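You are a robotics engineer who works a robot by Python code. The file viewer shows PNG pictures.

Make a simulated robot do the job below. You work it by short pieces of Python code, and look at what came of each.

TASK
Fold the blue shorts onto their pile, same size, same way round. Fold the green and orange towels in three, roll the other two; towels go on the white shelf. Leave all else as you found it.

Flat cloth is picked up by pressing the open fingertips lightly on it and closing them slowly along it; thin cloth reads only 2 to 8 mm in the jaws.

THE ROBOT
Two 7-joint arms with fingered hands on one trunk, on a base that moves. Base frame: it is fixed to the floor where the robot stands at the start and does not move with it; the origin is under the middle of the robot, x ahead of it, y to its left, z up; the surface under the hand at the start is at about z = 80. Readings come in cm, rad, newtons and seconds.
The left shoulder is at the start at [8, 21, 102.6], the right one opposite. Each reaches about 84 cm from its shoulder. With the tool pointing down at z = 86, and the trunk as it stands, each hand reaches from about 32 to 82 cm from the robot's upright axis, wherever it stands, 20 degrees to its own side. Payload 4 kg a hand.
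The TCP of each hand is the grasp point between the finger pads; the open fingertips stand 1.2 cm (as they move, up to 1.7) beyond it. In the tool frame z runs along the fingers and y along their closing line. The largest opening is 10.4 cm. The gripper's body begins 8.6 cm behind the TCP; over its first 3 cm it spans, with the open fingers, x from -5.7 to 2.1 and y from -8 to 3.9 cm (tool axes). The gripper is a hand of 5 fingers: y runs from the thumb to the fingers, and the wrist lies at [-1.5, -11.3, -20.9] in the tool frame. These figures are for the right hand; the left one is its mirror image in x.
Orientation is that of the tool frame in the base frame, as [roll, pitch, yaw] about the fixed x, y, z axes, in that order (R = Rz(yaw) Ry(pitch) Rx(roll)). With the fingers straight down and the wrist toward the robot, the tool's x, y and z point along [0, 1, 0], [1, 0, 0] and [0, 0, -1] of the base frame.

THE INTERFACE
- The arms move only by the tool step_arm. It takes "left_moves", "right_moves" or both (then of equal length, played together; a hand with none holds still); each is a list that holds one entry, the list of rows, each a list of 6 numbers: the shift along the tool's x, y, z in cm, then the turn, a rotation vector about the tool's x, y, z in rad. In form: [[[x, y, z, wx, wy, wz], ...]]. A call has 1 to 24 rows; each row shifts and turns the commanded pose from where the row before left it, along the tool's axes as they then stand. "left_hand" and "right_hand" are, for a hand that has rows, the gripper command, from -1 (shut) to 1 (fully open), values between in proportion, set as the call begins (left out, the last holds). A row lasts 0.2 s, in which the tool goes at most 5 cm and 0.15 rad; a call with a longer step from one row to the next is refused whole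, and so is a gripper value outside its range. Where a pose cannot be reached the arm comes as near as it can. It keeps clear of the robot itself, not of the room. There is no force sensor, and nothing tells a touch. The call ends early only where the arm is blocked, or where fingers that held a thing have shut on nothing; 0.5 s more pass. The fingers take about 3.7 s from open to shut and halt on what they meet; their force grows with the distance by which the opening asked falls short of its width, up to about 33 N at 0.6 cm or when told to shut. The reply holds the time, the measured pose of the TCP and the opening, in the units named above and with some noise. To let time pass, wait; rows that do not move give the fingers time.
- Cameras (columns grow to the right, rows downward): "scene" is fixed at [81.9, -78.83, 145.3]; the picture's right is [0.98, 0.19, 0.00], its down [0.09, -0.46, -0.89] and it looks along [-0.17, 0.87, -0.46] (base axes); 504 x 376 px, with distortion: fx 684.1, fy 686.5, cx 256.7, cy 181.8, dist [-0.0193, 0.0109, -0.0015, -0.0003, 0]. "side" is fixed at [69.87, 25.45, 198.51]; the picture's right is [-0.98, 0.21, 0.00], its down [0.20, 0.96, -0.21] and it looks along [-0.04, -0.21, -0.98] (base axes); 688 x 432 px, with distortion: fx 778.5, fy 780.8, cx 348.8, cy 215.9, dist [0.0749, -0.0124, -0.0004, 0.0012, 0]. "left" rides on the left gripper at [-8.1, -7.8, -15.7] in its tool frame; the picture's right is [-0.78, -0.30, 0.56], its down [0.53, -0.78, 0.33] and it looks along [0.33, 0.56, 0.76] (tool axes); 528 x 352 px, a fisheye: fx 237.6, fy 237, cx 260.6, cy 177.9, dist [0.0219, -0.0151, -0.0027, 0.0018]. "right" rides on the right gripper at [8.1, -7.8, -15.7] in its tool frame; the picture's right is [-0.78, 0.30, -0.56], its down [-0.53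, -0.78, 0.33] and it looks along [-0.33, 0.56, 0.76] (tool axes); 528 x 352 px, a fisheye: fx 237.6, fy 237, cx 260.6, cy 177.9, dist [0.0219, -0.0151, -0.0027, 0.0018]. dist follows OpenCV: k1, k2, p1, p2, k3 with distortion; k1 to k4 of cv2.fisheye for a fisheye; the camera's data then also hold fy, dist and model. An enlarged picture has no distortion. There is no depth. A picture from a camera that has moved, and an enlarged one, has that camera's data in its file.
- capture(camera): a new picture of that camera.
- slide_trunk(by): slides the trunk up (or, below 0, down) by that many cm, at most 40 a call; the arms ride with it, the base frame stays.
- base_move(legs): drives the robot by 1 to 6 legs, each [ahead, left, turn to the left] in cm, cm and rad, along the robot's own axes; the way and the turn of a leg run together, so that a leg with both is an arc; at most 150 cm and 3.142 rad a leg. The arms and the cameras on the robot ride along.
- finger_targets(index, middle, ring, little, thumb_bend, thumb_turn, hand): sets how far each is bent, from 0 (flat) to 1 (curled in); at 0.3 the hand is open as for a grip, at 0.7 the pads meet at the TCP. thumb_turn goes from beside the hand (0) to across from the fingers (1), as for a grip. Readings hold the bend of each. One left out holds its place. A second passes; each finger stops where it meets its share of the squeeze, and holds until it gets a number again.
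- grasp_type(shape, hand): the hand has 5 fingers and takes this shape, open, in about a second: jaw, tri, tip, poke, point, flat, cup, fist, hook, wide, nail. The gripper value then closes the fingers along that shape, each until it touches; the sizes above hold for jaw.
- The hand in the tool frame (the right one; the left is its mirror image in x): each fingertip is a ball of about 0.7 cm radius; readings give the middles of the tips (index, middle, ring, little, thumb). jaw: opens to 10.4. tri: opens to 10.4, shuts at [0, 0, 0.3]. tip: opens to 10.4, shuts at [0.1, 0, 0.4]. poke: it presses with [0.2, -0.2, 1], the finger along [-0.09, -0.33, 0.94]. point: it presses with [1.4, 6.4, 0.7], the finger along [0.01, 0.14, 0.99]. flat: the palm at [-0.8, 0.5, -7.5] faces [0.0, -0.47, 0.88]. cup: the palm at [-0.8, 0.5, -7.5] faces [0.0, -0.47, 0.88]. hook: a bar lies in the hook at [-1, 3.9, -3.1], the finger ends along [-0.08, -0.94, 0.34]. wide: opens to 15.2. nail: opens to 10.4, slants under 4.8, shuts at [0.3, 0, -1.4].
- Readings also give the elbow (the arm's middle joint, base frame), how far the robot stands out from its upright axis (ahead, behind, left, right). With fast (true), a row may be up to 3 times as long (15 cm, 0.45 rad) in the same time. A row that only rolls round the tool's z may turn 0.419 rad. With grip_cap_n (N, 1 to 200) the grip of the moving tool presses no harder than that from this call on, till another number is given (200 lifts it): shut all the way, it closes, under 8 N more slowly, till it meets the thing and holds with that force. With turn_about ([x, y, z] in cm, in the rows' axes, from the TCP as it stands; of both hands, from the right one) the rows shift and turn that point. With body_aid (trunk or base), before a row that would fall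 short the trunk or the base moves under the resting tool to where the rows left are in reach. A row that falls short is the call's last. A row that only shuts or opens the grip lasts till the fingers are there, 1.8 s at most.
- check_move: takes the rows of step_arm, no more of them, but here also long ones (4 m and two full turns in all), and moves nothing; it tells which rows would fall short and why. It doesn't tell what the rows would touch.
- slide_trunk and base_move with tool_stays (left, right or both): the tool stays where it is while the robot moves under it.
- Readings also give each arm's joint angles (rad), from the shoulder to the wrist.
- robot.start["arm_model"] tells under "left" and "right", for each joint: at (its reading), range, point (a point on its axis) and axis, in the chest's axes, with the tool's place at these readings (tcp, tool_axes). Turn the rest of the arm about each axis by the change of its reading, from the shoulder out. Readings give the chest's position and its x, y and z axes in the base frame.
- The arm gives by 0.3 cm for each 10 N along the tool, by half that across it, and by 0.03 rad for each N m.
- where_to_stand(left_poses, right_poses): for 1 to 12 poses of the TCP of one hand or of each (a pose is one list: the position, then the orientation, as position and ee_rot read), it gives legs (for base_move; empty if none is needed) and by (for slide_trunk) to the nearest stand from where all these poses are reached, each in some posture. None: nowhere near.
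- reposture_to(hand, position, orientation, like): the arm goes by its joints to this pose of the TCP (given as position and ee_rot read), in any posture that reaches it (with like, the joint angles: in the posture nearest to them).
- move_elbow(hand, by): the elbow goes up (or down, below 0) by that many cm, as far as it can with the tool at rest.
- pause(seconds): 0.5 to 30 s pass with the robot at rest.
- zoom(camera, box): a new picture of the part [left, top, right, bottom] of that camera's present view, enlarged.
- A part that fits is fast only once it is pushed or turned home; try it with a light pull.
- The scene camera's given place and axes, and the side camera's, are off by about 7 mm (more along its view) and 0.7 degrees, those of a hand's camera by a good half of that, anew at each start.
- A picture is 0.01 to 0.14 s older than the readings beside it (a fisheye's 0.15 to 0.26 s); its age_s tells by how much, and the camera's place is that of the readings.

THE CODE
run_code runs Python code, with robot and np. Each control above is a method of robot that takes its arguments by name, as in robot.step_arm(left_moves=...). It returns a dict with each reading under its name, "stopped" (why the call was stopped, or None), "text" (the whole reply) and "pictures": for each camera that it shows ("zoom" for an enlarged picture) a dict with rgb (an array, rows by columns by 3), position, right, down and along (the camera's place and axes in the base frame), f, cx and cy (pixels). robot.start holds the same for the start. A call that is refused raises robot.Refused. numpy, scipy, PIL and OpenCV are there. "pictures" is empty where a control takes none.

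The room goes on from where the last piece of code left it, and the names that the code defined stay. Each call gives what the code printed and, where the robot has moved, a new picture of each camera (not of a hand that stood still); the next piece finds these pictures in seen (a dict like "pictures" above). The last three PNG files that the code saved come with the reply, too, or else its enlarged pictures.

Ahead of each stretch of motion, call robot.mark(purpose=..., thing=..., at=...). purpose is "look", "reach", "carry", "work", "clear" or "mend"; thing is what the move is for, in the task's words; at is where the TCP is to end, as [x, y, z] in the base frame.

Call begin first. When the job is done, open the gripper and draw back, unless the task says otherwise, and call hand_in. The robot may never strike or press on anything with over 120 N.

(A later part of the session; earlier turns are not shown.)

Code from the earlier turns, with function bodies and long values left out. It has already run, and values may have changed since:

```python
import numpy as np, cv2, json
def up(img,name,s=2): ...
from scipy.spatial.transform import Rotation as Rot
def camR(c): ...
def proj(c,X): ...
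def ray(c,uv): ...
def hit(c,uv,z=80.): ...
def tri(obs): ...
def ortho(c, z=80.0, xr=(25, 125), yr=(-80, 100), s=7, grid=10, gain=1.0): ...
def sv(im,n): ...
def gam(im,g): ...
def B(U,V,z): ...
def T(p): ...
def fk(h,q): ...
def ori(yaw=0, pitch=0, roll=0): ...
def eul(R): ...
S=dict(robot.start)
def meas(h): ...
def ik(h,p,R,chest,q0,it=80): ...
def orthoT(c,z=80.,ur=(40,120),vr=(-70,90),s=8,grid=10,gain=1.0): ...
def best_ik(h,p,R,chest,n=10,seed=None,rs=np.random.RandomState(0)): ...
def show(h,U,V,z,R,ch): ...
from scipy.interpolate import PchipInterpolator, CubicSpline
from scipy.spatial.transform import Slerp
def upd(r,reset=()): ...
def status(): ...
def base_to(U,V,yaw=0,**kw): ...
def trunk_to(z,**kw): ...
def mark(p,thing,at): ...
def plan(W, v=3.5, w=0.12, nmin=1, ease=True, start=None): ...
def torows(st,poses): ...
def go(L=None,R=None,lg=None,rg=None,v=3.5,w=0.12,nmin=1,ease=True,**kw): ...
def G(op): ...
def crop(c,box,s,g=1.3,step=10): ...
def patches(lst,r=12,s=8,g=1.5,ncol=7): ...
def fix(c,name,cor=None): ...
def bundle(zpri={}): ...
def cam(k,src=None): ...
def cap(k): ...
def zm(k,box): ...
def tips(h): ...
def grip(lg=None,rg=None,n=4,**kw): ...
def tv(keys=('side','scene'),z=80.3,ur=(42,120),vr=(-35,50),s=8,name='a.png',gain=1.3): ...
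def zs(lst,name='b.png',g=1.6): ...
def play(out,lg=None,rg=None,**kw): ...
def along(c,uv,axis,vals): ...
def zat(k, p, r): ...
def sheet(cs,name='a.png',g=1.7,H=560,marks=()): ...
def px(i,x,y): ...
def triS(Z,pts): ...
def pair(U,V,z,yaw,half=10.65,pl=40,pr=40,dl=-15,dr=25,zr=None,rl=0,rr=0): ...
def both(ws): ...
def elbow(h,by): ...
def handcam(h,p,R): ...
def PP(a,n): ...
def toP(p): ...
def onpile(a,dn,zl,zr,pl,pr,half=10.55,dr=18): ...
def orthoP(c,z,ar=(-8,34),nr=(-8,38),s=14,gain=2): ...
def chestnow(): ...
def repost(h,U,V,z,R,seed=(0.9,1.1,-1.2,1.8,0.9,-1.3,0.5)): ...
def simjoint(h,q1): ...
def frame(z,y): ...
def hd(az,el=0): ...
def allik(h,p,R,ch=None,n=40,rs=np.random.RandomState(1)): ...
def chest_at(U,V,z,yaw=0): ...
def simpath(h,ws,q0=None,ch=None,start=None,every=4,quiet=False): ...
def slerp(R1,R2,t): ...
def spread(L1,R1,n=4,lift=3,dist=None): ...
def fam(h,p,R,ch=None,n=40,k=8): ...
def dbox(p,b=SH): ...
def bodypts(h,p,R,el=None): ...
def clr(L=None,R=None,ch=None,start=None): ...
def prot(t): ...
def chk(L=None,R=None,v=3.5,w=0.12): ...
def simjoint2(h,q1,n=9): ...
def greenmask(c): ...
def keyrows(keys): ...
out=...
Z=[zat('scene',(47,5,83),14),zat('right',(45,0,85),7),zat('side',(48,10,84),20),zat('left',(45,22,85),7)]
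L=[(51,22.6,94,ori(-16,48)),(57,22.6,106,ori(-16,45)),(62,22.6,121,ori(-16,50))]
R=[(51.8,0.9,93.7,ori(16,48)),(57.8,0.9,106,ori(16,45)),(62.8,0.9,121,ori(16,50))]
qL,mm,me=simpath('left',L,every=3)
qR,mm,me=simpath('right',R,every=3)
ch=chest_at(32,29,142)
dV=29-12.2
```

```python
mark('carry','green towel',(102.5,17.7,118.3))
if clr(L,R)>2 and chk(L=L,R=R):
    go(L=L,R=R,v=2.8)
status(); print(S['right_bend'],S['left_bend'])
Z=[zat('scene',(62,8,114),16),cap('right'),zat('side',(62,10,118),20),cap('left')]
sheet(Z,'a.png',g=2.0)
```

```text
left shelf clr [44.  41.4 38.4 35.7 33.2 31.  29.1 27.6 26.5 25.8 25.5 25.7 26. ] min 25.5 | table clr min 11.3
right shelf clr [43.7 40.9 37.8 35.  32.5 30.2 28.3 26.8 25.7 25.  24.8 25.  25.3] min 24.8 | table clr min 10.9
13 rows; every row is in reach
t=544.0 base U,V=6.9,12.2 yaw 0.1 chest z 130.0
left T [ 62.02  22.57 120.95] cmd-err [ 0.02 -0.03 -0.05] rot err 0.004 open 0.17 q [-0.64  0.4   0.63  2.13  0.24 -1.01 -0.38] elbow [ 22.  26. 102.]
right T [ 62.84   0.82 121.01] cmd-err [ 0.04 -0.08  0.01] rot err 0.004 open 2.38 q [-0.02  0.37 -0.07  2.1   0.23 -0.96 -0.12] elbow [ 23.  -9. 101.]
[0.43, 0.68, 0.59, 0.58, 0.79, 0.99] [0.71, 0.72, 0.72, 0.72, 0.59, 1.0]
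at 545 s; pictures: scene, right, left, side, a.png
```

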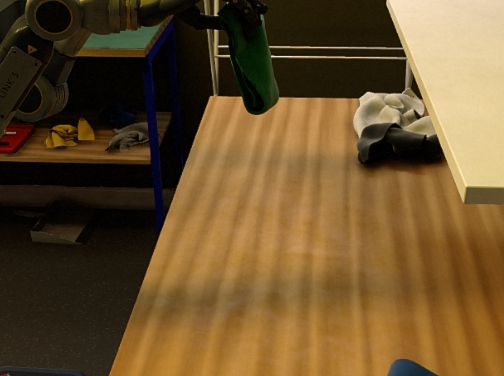

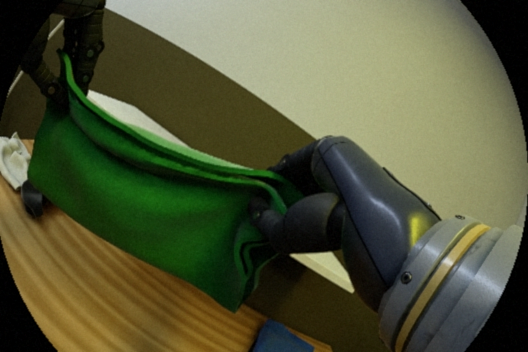

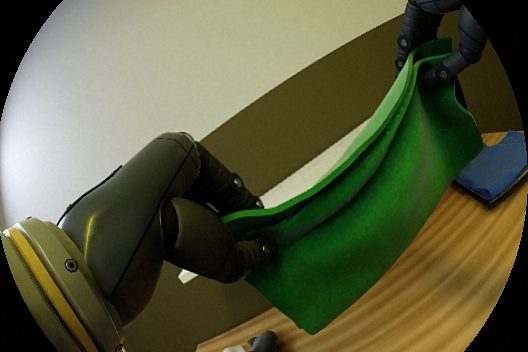

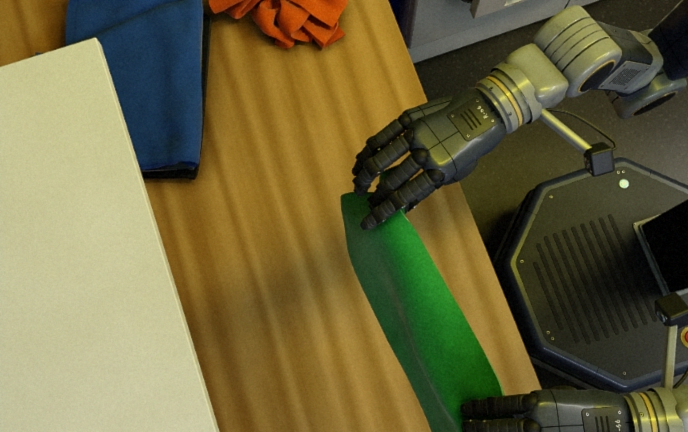

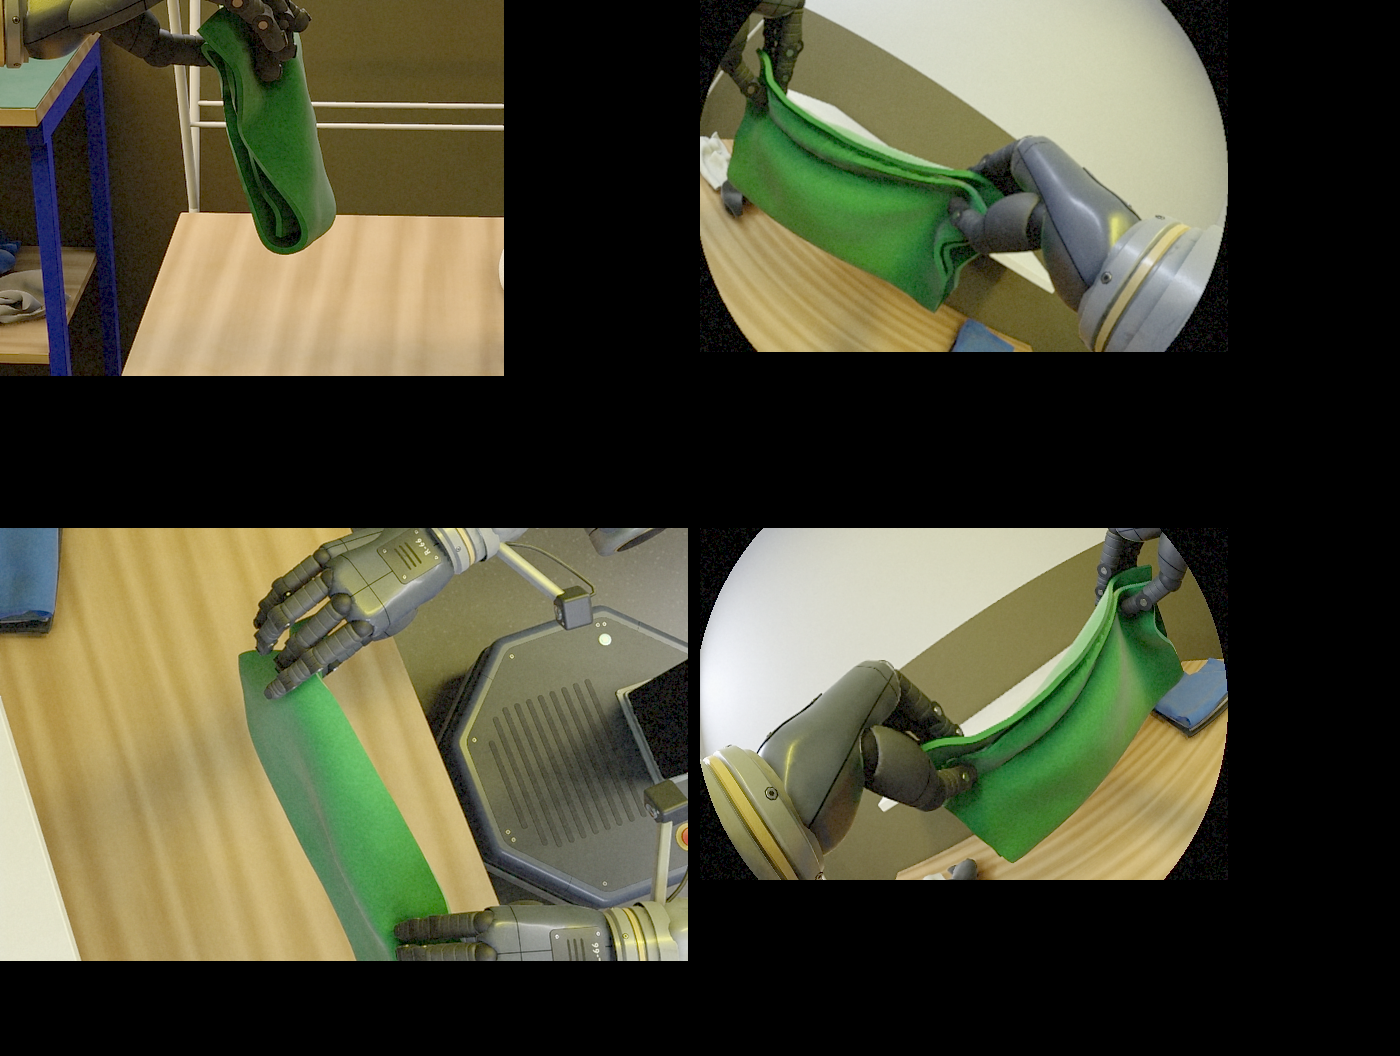

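```python
print(triS(Z,{0:(285,253),1:(935,312),3:(1183,670)}))
trunk_to(142)
r=base_to(32,27.5); print(r['stopped'])
status(); print(S['right_bend'],S['left_bend'])
Z=[cap('scene'),cap('right'),cap('side'),cap('left')]
sheet(Z,'a.png',g=1.6)
```

```text
(array([ 64.7,  -3.6, 110.9]), [0.39, 0.58, 0.72])
None
t=549.9 base U,V=32.0,26.8 yaw -0.2 chest z 142.0
left T [ 87.68  37.68 132.91] cmd-err [0. 0. 0.] rot err 0.000 open 0.17 q [-0.63  0.4   0.62  2.13  0.25 -1.01 -0.37] elbow [ 48.  41. 114.]
right T [ 88.43  15.9  132.94] cmd-err [0. 0. 0.] rot err 0.000 open 2.38 q [-0.02  0.36 -0.08  2.1   0.23 -0.95 -0.12] elbow [ 49.   6. 113.]
[0.43, 0.68, 0.59, 0.58, 0.79, 0.99] [0.71, 0.72, 0.72, 0.72, 0.59, 1.0]
at 551 s; pictures: scene, right, left, side, a.png
```

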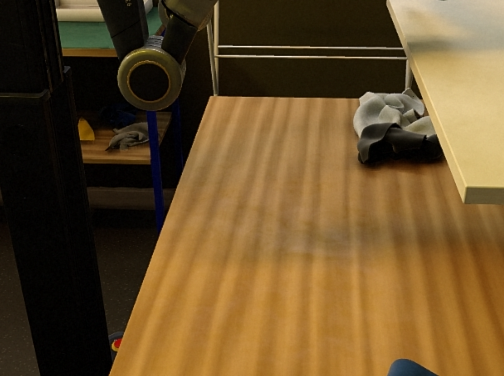

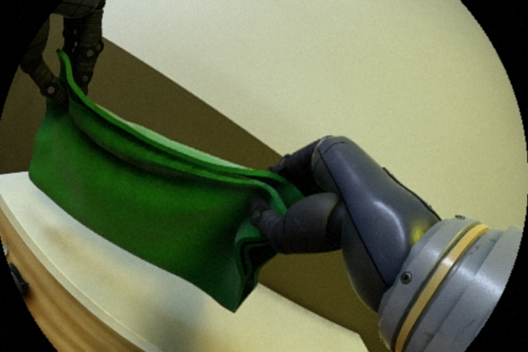

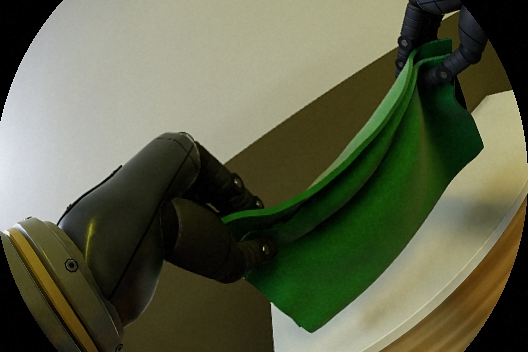

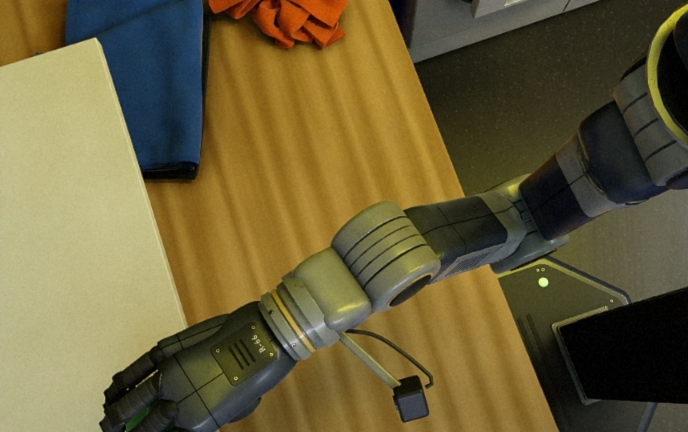

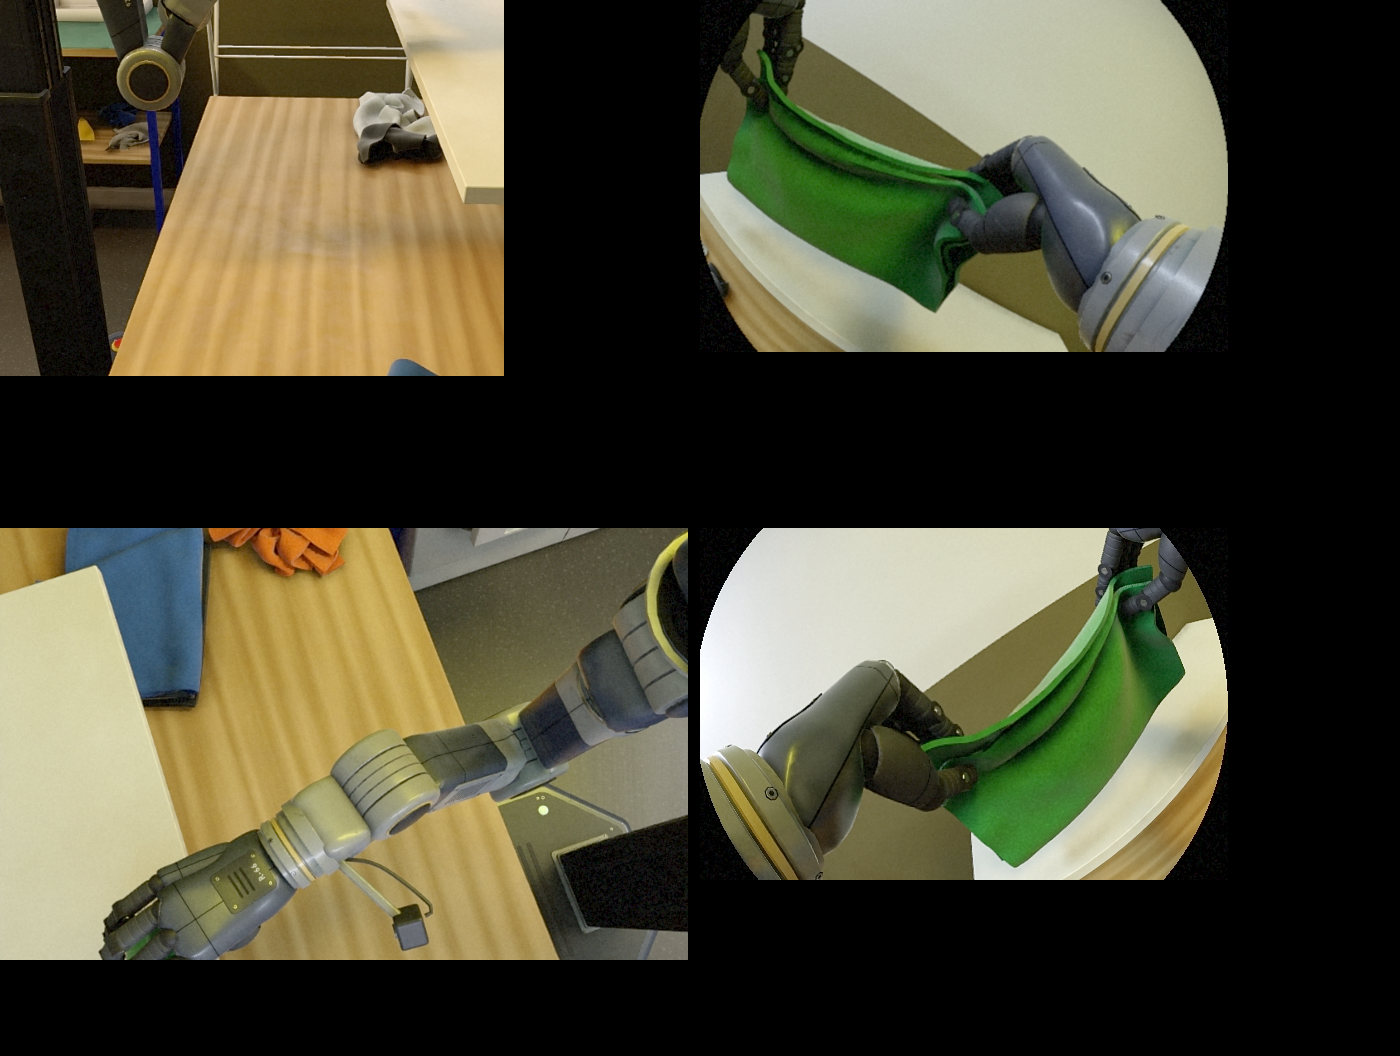

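```python
VL,VR=37.7,15.7
L=[(104,VL,131.8,ori(-16,52)),(112,VL,129,ori(-16,55))]; R=[(104.5,VR,131,ori(16,52)),(112,VR,127.3,ori(16,55))]
L2=[(111.5,VL,127.2,ori(-16,55)),(108.8,VL,125,ori(-16,55)),(105,VL,121.8,ori(-16,54)),(102.3,VL,118.3,ori(-16,52))]
R2=[(111.7,VR,125.4,ori(16,55)),(109.7,VR,123.5,ori(16,55)),(106.6,VR,120.9,ori(16,54)),(104.2,VR,118.3,ori(16,52))]
print(clr(L+L2,R+R2))
if chk(L=L+L2,R=R+R2):
    go(L=L+L2[:1],R=R+R2[:1],v=2.6)
status()
Z=[cap('left'),cap('right')]
sheet(Z,'a.png',g=1.3)
```

```text
left shelf clr [17.2 16.6 16.4 16.  15.6 13.7 11.5  9.6  7.9  6.8  5.2  3.1  1.9] min 1.9 | table clr min 28.7
right shelf clr [17.1 16.6 16.2 15.6 14.7 12.6 10.3  8.2  6.5  5.3  4.2  2.8  1.9] min 1.9 | table clr min 28.0
1.9262643622014082
13 rows; every row is in reach
t=556.5 base U,V=32.0,26.8 yaw -0.2 chest z 142.0
left T [111.37  37.63 127.27] cmd-err [-0.13 -0.07  0.07] rot err 0.003 open 0.0 q [-0.25  0.84  0.41  1.05  0.78 -0.45 -1.03] elbow [ 60.  42. 121.]
right T [111.61  15.59 125.42] cmd-err [-0.09 -0.11  0.02] rot err 0.002 open 2.46 q [ 0.13  0.82 -0.34  1.    0.86 -0.21 -0.6 ] elbow [ 60.   2. 120.]
at 557 s; pictures: scene, right, left, side, a.png
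```

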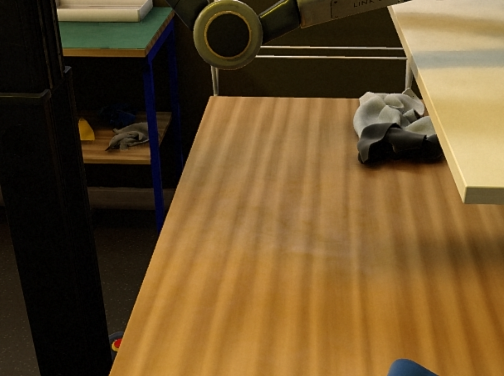

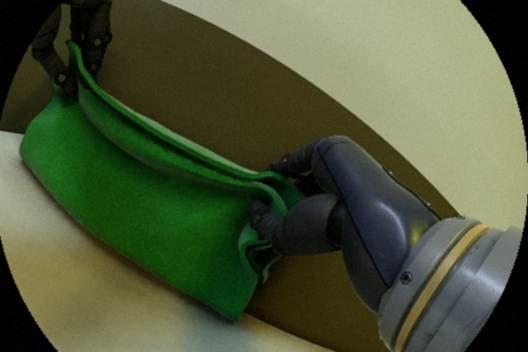

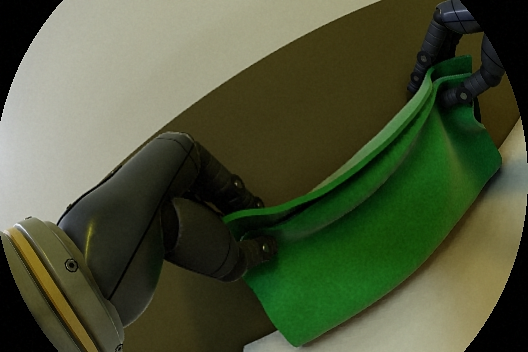

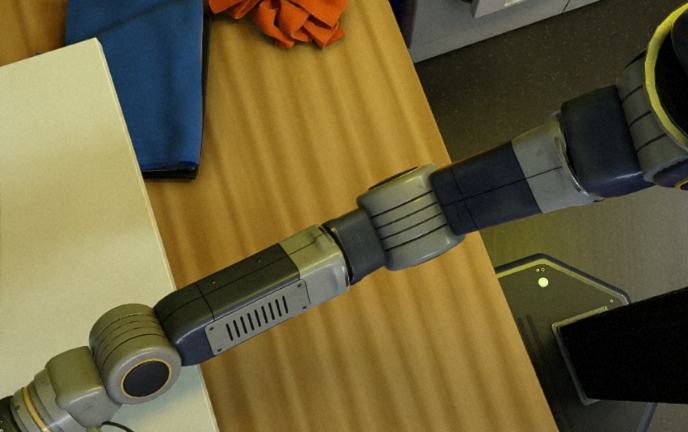

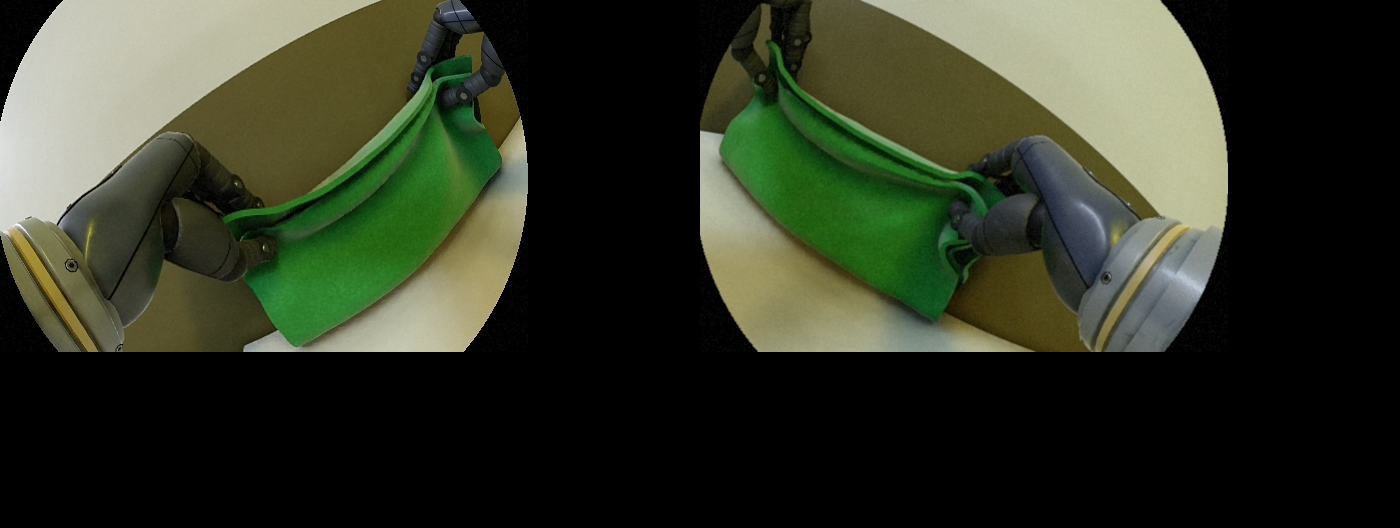

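```python
print(T(hit(Z[0],(296,346),114.9)),T(hit(Z[1],(233,321),114.9)),T(hit(Z[1],(22,160),115.5)),T(hit(Z[0],(500,165),115.5)), 'wall',T(hit(Z[0],(250,343),114.8)),T(hit(Z[1],(300,342),114.8)))
L2[-1]=(102.3,VL,118.5,ori(-16,50)); R2[-1]=(104.2,VR,118.5,ori(16,50))
if clr(L2[1:],R2[1:])>2 and chk(L=L2[1:],R=R2[1:]):
    go(L=L2[1:],R=R2[1:],v=1.6)
status(); print(S['right_bend'],S['left_bend'])
Z=[cap('left'),cap('right'),zat('left',(104,27,117),8),zat('right',(104,27,117),8)]
sheet(Z,'a.png',g=1.3)
```

```text
[111.26  41.73 114.9 ] [112.93  11.96 114.9 ] [109.93  40.23 115.5 ] [112.15  11.55 115.5 ] wall [115.6   47.65 114.8 ] [115.15   2.79 114.8 ]
left shelf clr [8.  7.4 6.3 4.8 3.2 2.3] min 2.3 | table clr min 29.2
right shelf clr [6.6 5.9 4.8 4.  2.9 2.3] min 2.3 | table clr min 29.5
6 rows; every row is in reach
t=559.8 base U,V=32.0,26.8 yaw -0.2 chest z 142.0
left T [102.19  37.66 118.66] cmd-err [-0.11 -0.04  0.16] rot err 0.002 open 0.0 q [-0.39  0.48  0.48  1.38  0.73 -0.47 -0.92] elbow [ 51.  42. 115.]
right T [104.07  15.64 118.6 ] cmd-err [-0.13 -0.06  0.1 ] rot err 0.005 open 2.32 q [ 0.1   0.52 -0.23  1.29  0.65 -0.31 -0.51] elbow [ 53.   4. 115.]
[0.37, 0.7, 0.59, 0.58, 0.77, 0.99] [0.71, 0.72, 0.72, 0.72, 0.61, 1.0]
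at 560 s; pictures: scene, right, left, side, a.png
```

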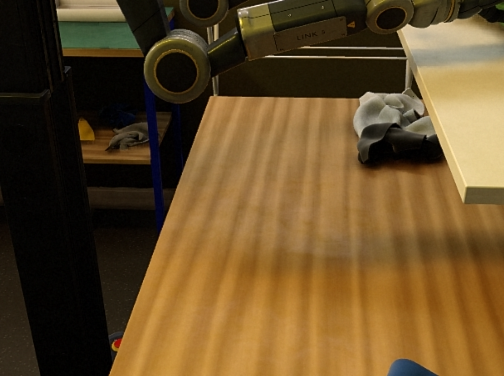

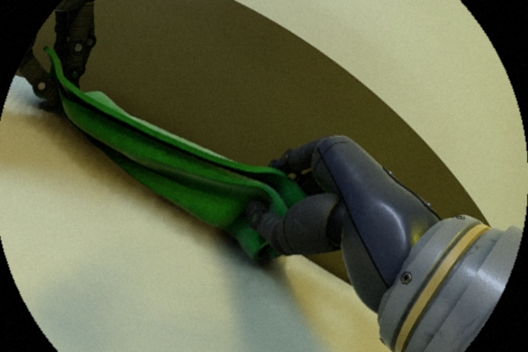

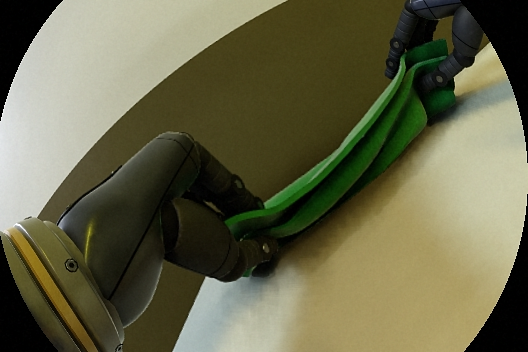

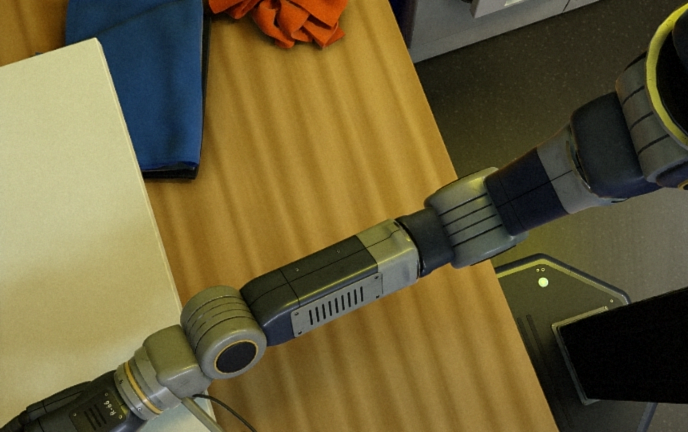

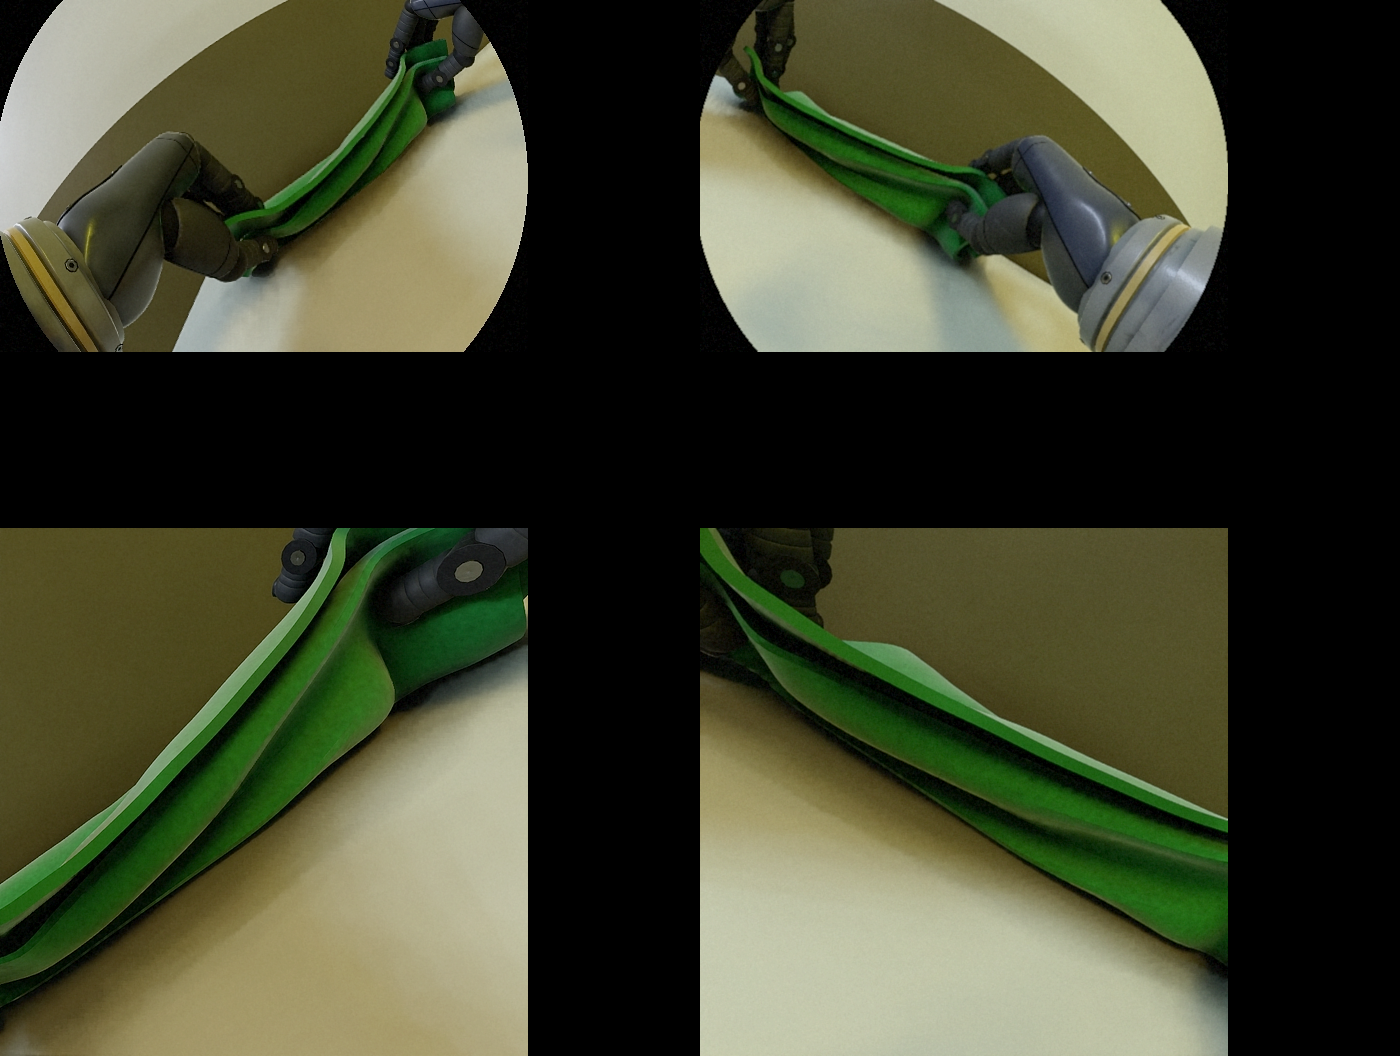

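```python
L=[(100.8,VL+0.2,118.5,ori(-16,50))]; R=[(101.8,VR-0.2,118.3,ori(16,50))]
if clr(L,R)>1.8 and chk(L=L,R=R):
    go(L=L,R=R,nmin=4)
status(); print(S['right_bend'],S['left_bend'])
Z=[cap('left'),cap('right'),zat('left',(102,27,117),10),zat('right',(102,27,117),10)]
sheet(Z,'a.png',g=1.3)
```

```text
left shelf clr [2.3 2.3 2.3] min 2.3 | table clr min 28.7
right shelf clr [2.3 2.2 2.1] min 2.1 | table clr min 28.6
3 rows; every row is in reach
t=561.0 base U,V=32.0,26.8 yaw -0.2 chest z 142.0
left T [100.64  37.8  118.63] cmd-err [-0.16 -0.1   0.13] rot err 0.000 open 0.0 q [-0.41  0.44  0.49  1.44  0.71 -0.48 -0.88] elbow [ 50.  43. 114.]
right T [101.66  15.57 118.33] cmd-err [-0.14  0.07  0.03] rot err 0.004 open 2.3 q [ 0.11  0.44 -0.22  1.39  0.61 -0.33 -0.5 ] elbow [ 51.   4. 114.]
[0.42, 0.71, 0.59, 0.58, 0.78, 1.0] [0.71, 0.72, 0.72, 0.72, 0.62, 1.0]
at 561 s; pictures: scene, right, left, side, a.png
```

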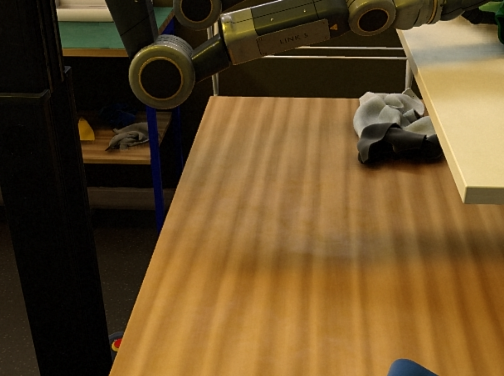

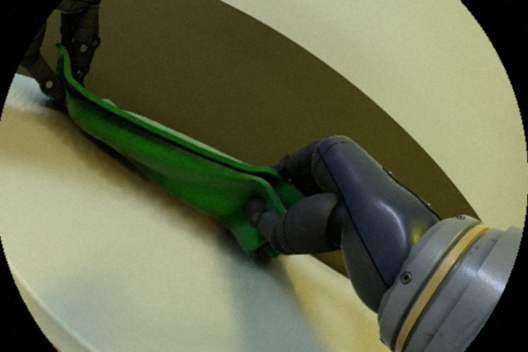

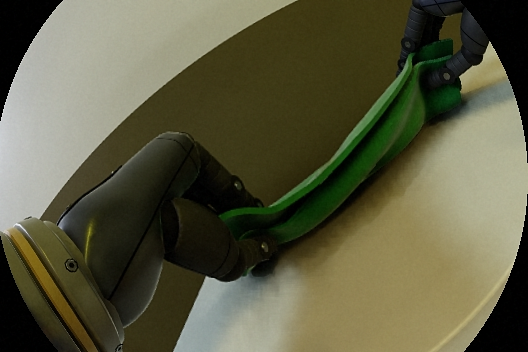

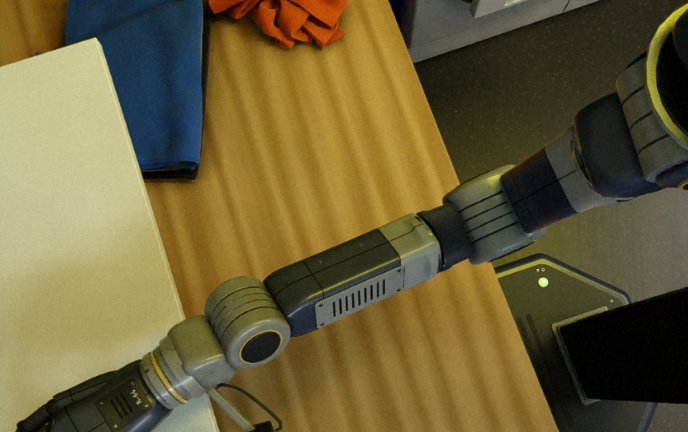

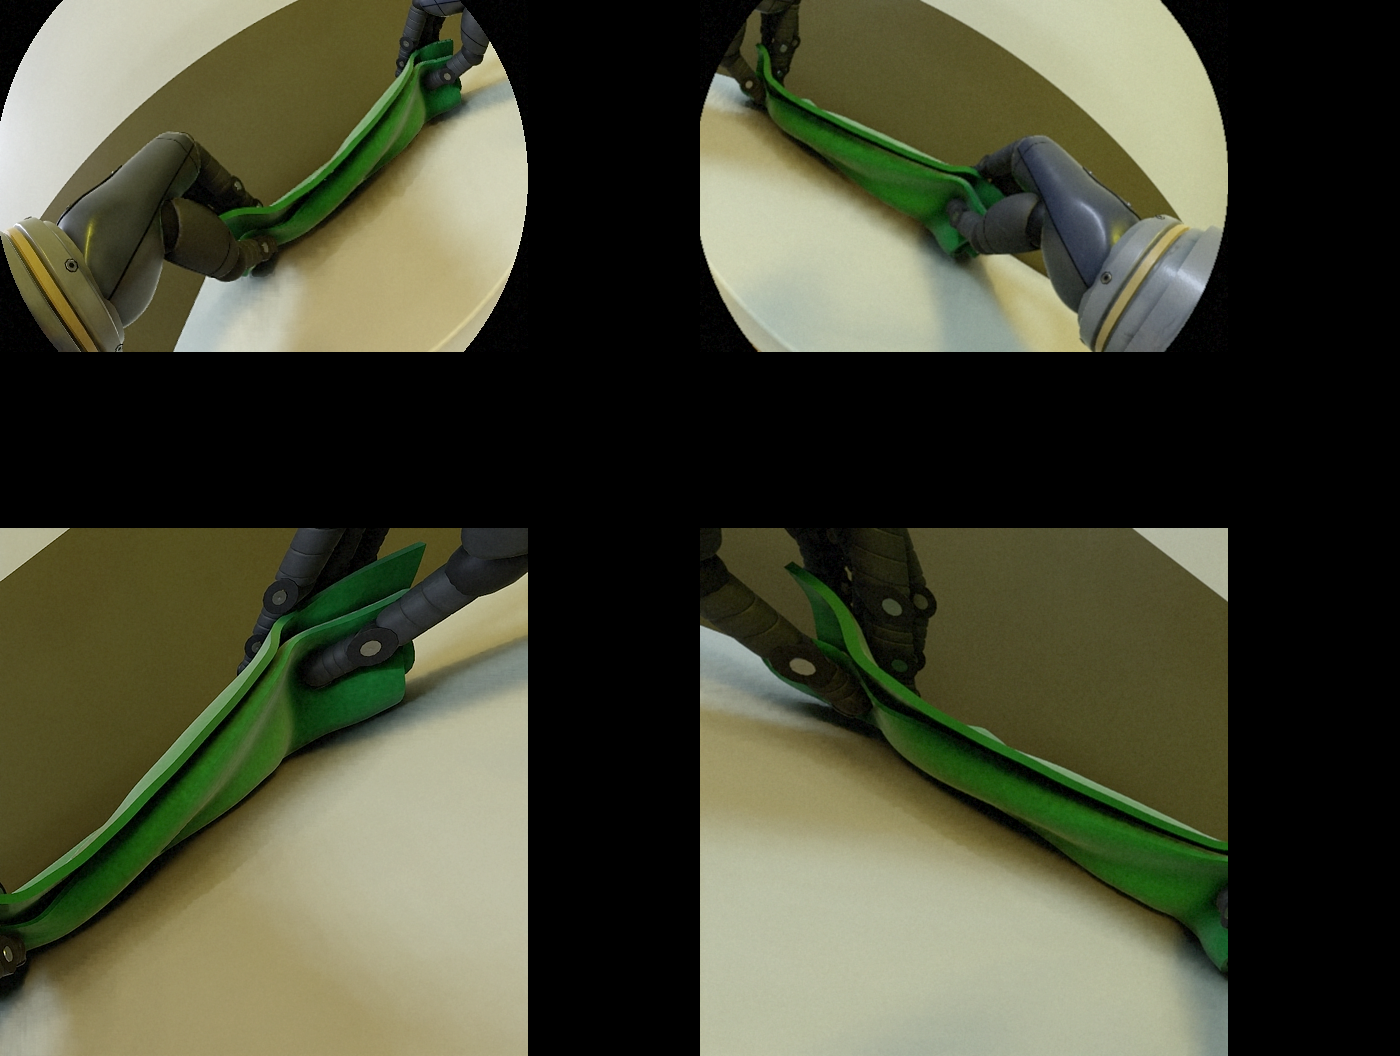

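```python
mark('clear','green towel',(88,15,130))
grip(G(3.8),G(3.8),n=7)
L=[(96,VL+0.8,118.6,ori(-16,49)),(91,VL+1.5,121,ori(-16,44)),(88,VL+2,130,ori(-16,38))]; R=[(97,VR-0.8,118.5,ori(16,49)),(92,VR-1.5,121,ori(16,44)),(88,VR-2,130,ori(16,38))]
if clr(L,R)>1.8 and chk(L=L,R=R):
    go(L=L,R=R,v=2.2)
status(); print(S['right_bend'],S['left_bend'])
Z=[cap('left'),cap('right'),zat('left',(104,27,116),14),zat('right',(104,27,116),14)]
sheet(Z,'a.png',g=1.3)
```

```text
left shelf clr [ 2.4  2.5  3.4  5.7  8.3 11.4 14.3 16. ] min 2.4 | table clr min 26.9
right shelf clr [ 2.2  2.4  3.3  5.4  8.  11.3 14.3 16. ] min 2.2 | table clr min 26.8
8 rows; every row is in reach
t=566.8 base U,V=32.0,26.8 yaw -0.2 chest z 141.9
left T [ 87.96  39.66 129.99] cmd-err [-0.04 -0.04 -0.01] rot err 0.004 open 3.92 q [-0.5   0.5   0.56  2.08  0.2  -1.27 -0.39] elbow [ 51.  41. 115.]
right T [ 87.8   13.61 130.07] cmd-err [-0.2  -0.09  0.07] rot err 0.005 open 3.95 q [ 0.09  0.45 -0.13  2.08  0.28 -1.23 -0.11] elbow [ 51.   5. 114.]
[0.56, 0.55, 0.55, 0.55, 0.55, 1.0] [0.55, 0.55, 0.55, 0.55, 0.54, 1.0]
at 567 s; pictures: scene, right, left, side, a.png
```

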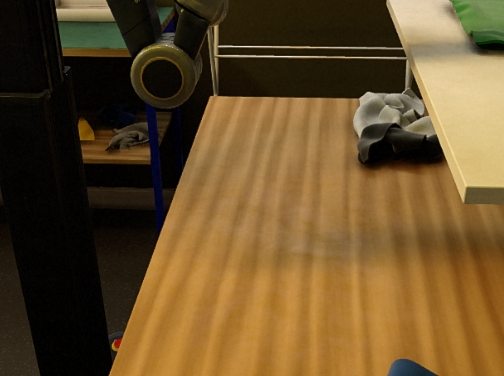

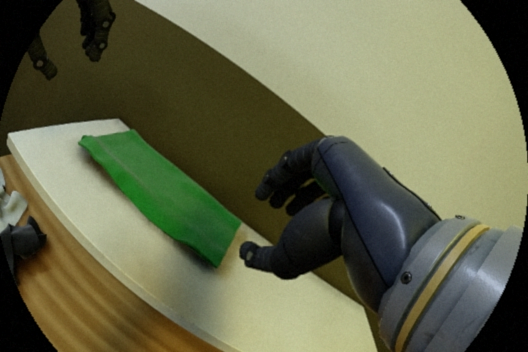

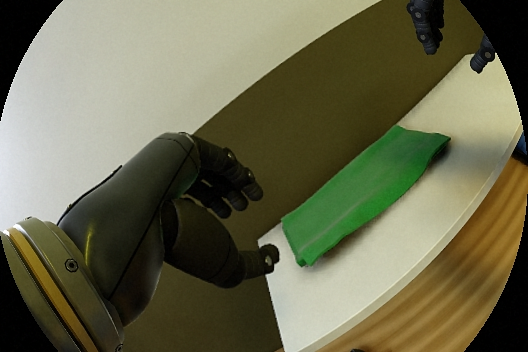

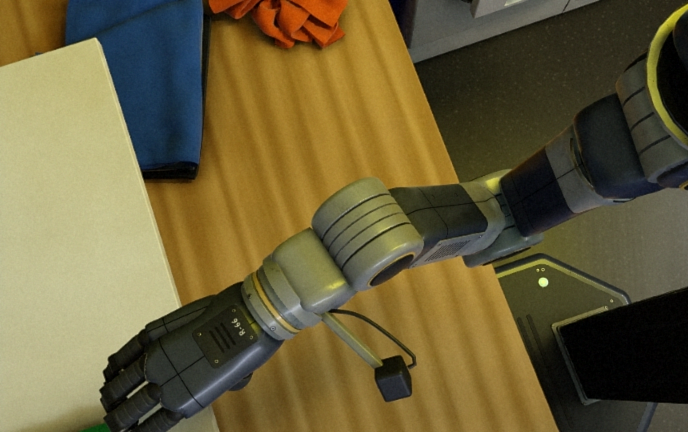

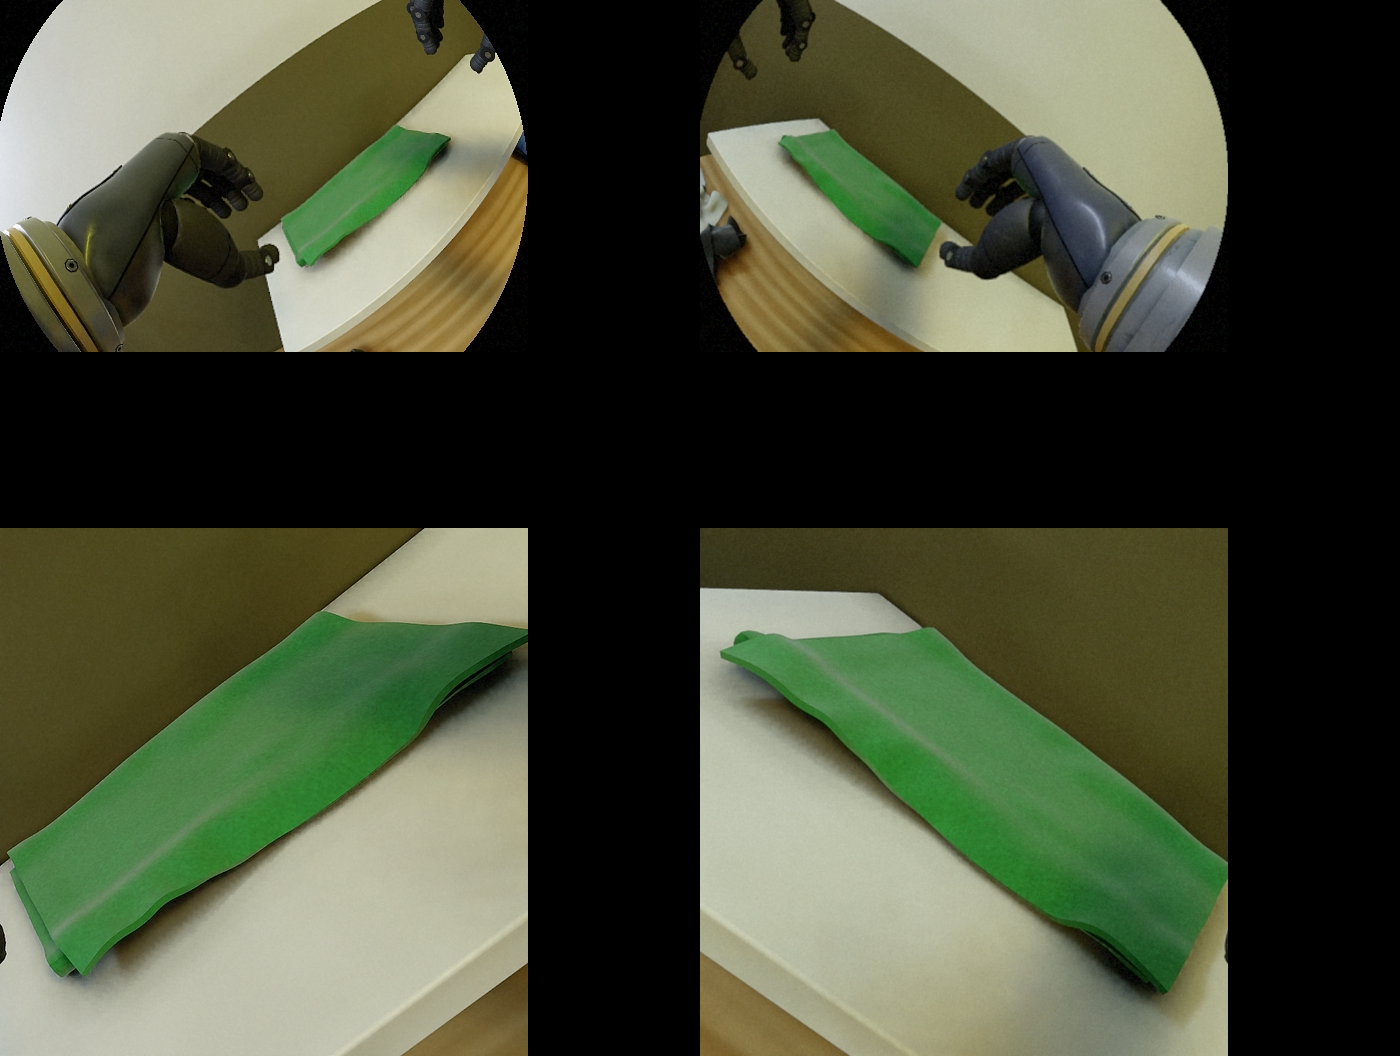

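```python
print('near-left flap',triS(Z,{2:(86,973),3:(721,653)}))
print('far-left',triS(Z,{2:(8,852),3:(932,628)}))
print('far-right',triS(Z,{0:(397,125),1:(940,221)}))
print('near-right',triS(Z,{0:(450,138),1:(918,267)}))
print('shelf back-left',triS(Z,{0:(258,241),1:(821,119)}),'back-right',triS(Z,{0:(467,54),1:(1063,306)}))
for uv in [(250,868),(330,812),(180,895)]: print(T(hit(Z[2],px(2,*uv),115.6)).round(1))
for uv in [(345,1056-0),(450,975),(528,915)]: print('edge',T(hit(Z[2],px(2,*uv),114.8)).round(1))
tv([Z[0],Z[1]],z=116.0,ur=(84,120),vr=(5,52),s=12)
Zs=zat('scene',(99,20,116),10); sv(gam(Zs['rgb'],1.5),'b.png')
```

```text
near-left flap (array([ 95.2,  40.1, 117.2]), [0.02, 0.02])
far-left (array([110.9,  40.9, 117.6]), [0.04, 0.04])
far-right (array([108. ,  12.6, 118.6]), [0.04, 0.04])
near-right (array([ 95.7,  12.2, 116.9]), [0.08, 0.08])
shelf back-left (array([116.1,  48.5, 114.6]), [0.24, 0.24]) back-right (array([111.3, -24. , 117.3]), [0.14, 0.14])
[ 96.   29.9 115.6]
[ 95.7  25.1 115.6]
[ 97.6  33.6 115.6]
edge [ 86.3  33.4 114.8]
edge [ 86.5  28.6 114.8]
edge [ 86.6  25.1 114.8]
at 567 s; pictures: a.png, b.png
```

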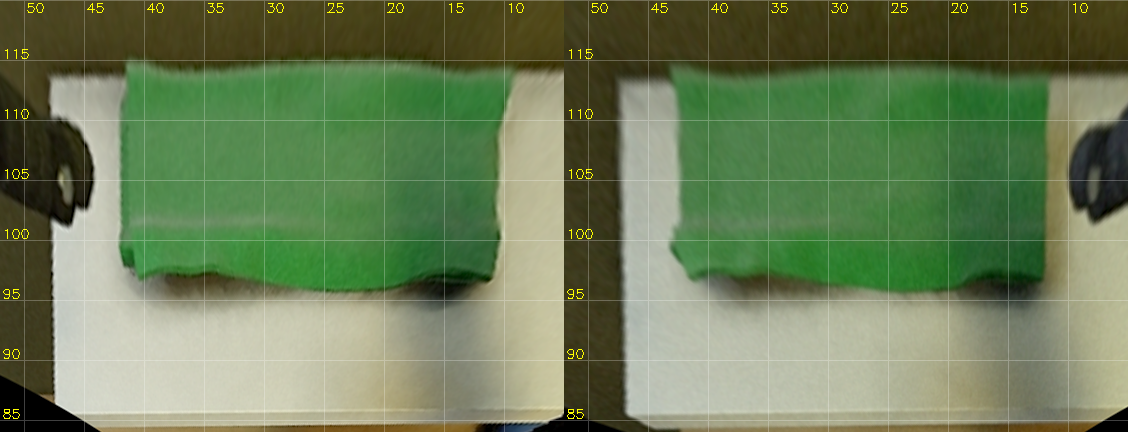

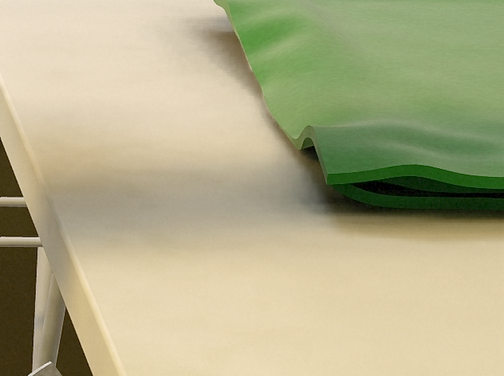

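```python
L=[(98,38,124,ori(-16,30)),(103.5,37,117.3,ori(-16,26))]; R=[(98,15.5,124,ori(16,30)),(103.5,16,117.3,ori(16,26))]
L2=[(107.3,37,117.1,ori(-16,26))]; R2=[(107.3,16,117.1,ori(16,26))]
print(clr(L+L2,R+R2))
if chk(L=L+L2,R=R+R2):
    mark('work','green towel',(107.3,16,117.1))
    go(L=L,R=R,lg=-1,rg=-1,nmin=10)
status()
Z=[cap('left'),cap('right'),zat('left',(104,27,116),12),zat('right',(104,27,116),12)]
sheet(Z,'a.png',g=1.3)
```

```text
left shelf clr [15.2 13.8 12.3 10.7  8.6  5.6  3.8  3.6  3.5] min 3.5 | table clr min 29.8
right shelf clr [15.2 13.8 12.3 10.7  8.6  5.6  3.8  3.6  3.5] min 3.5 | table clr min 28.9
3.540485644339512
9 rows; every row is in reach
t=569.4 base U,V=32.0,26.8 yaw -0.2 chest z 141.9
left T [103.45  36.9  117.35] cmd-err [-0.05 -0.1   0.05] rot err 0.002 open 0.0 q [-0.39  0.76  0.51  1.26  0.1  -0.92 -0.49] elbow [ 58.  40. 119.]
right T [103.34  15.96 117.37] cmd-err [-0.16 -0.04  0.07] rot err 0.007 open 0.0 q [ 0.02  0.71 -0.15  1.27  0.27 -0.87 -0.18] elbow [ 58.   5. 118.]
at 569 s; pictures: scene, right, left, side, a.png
```

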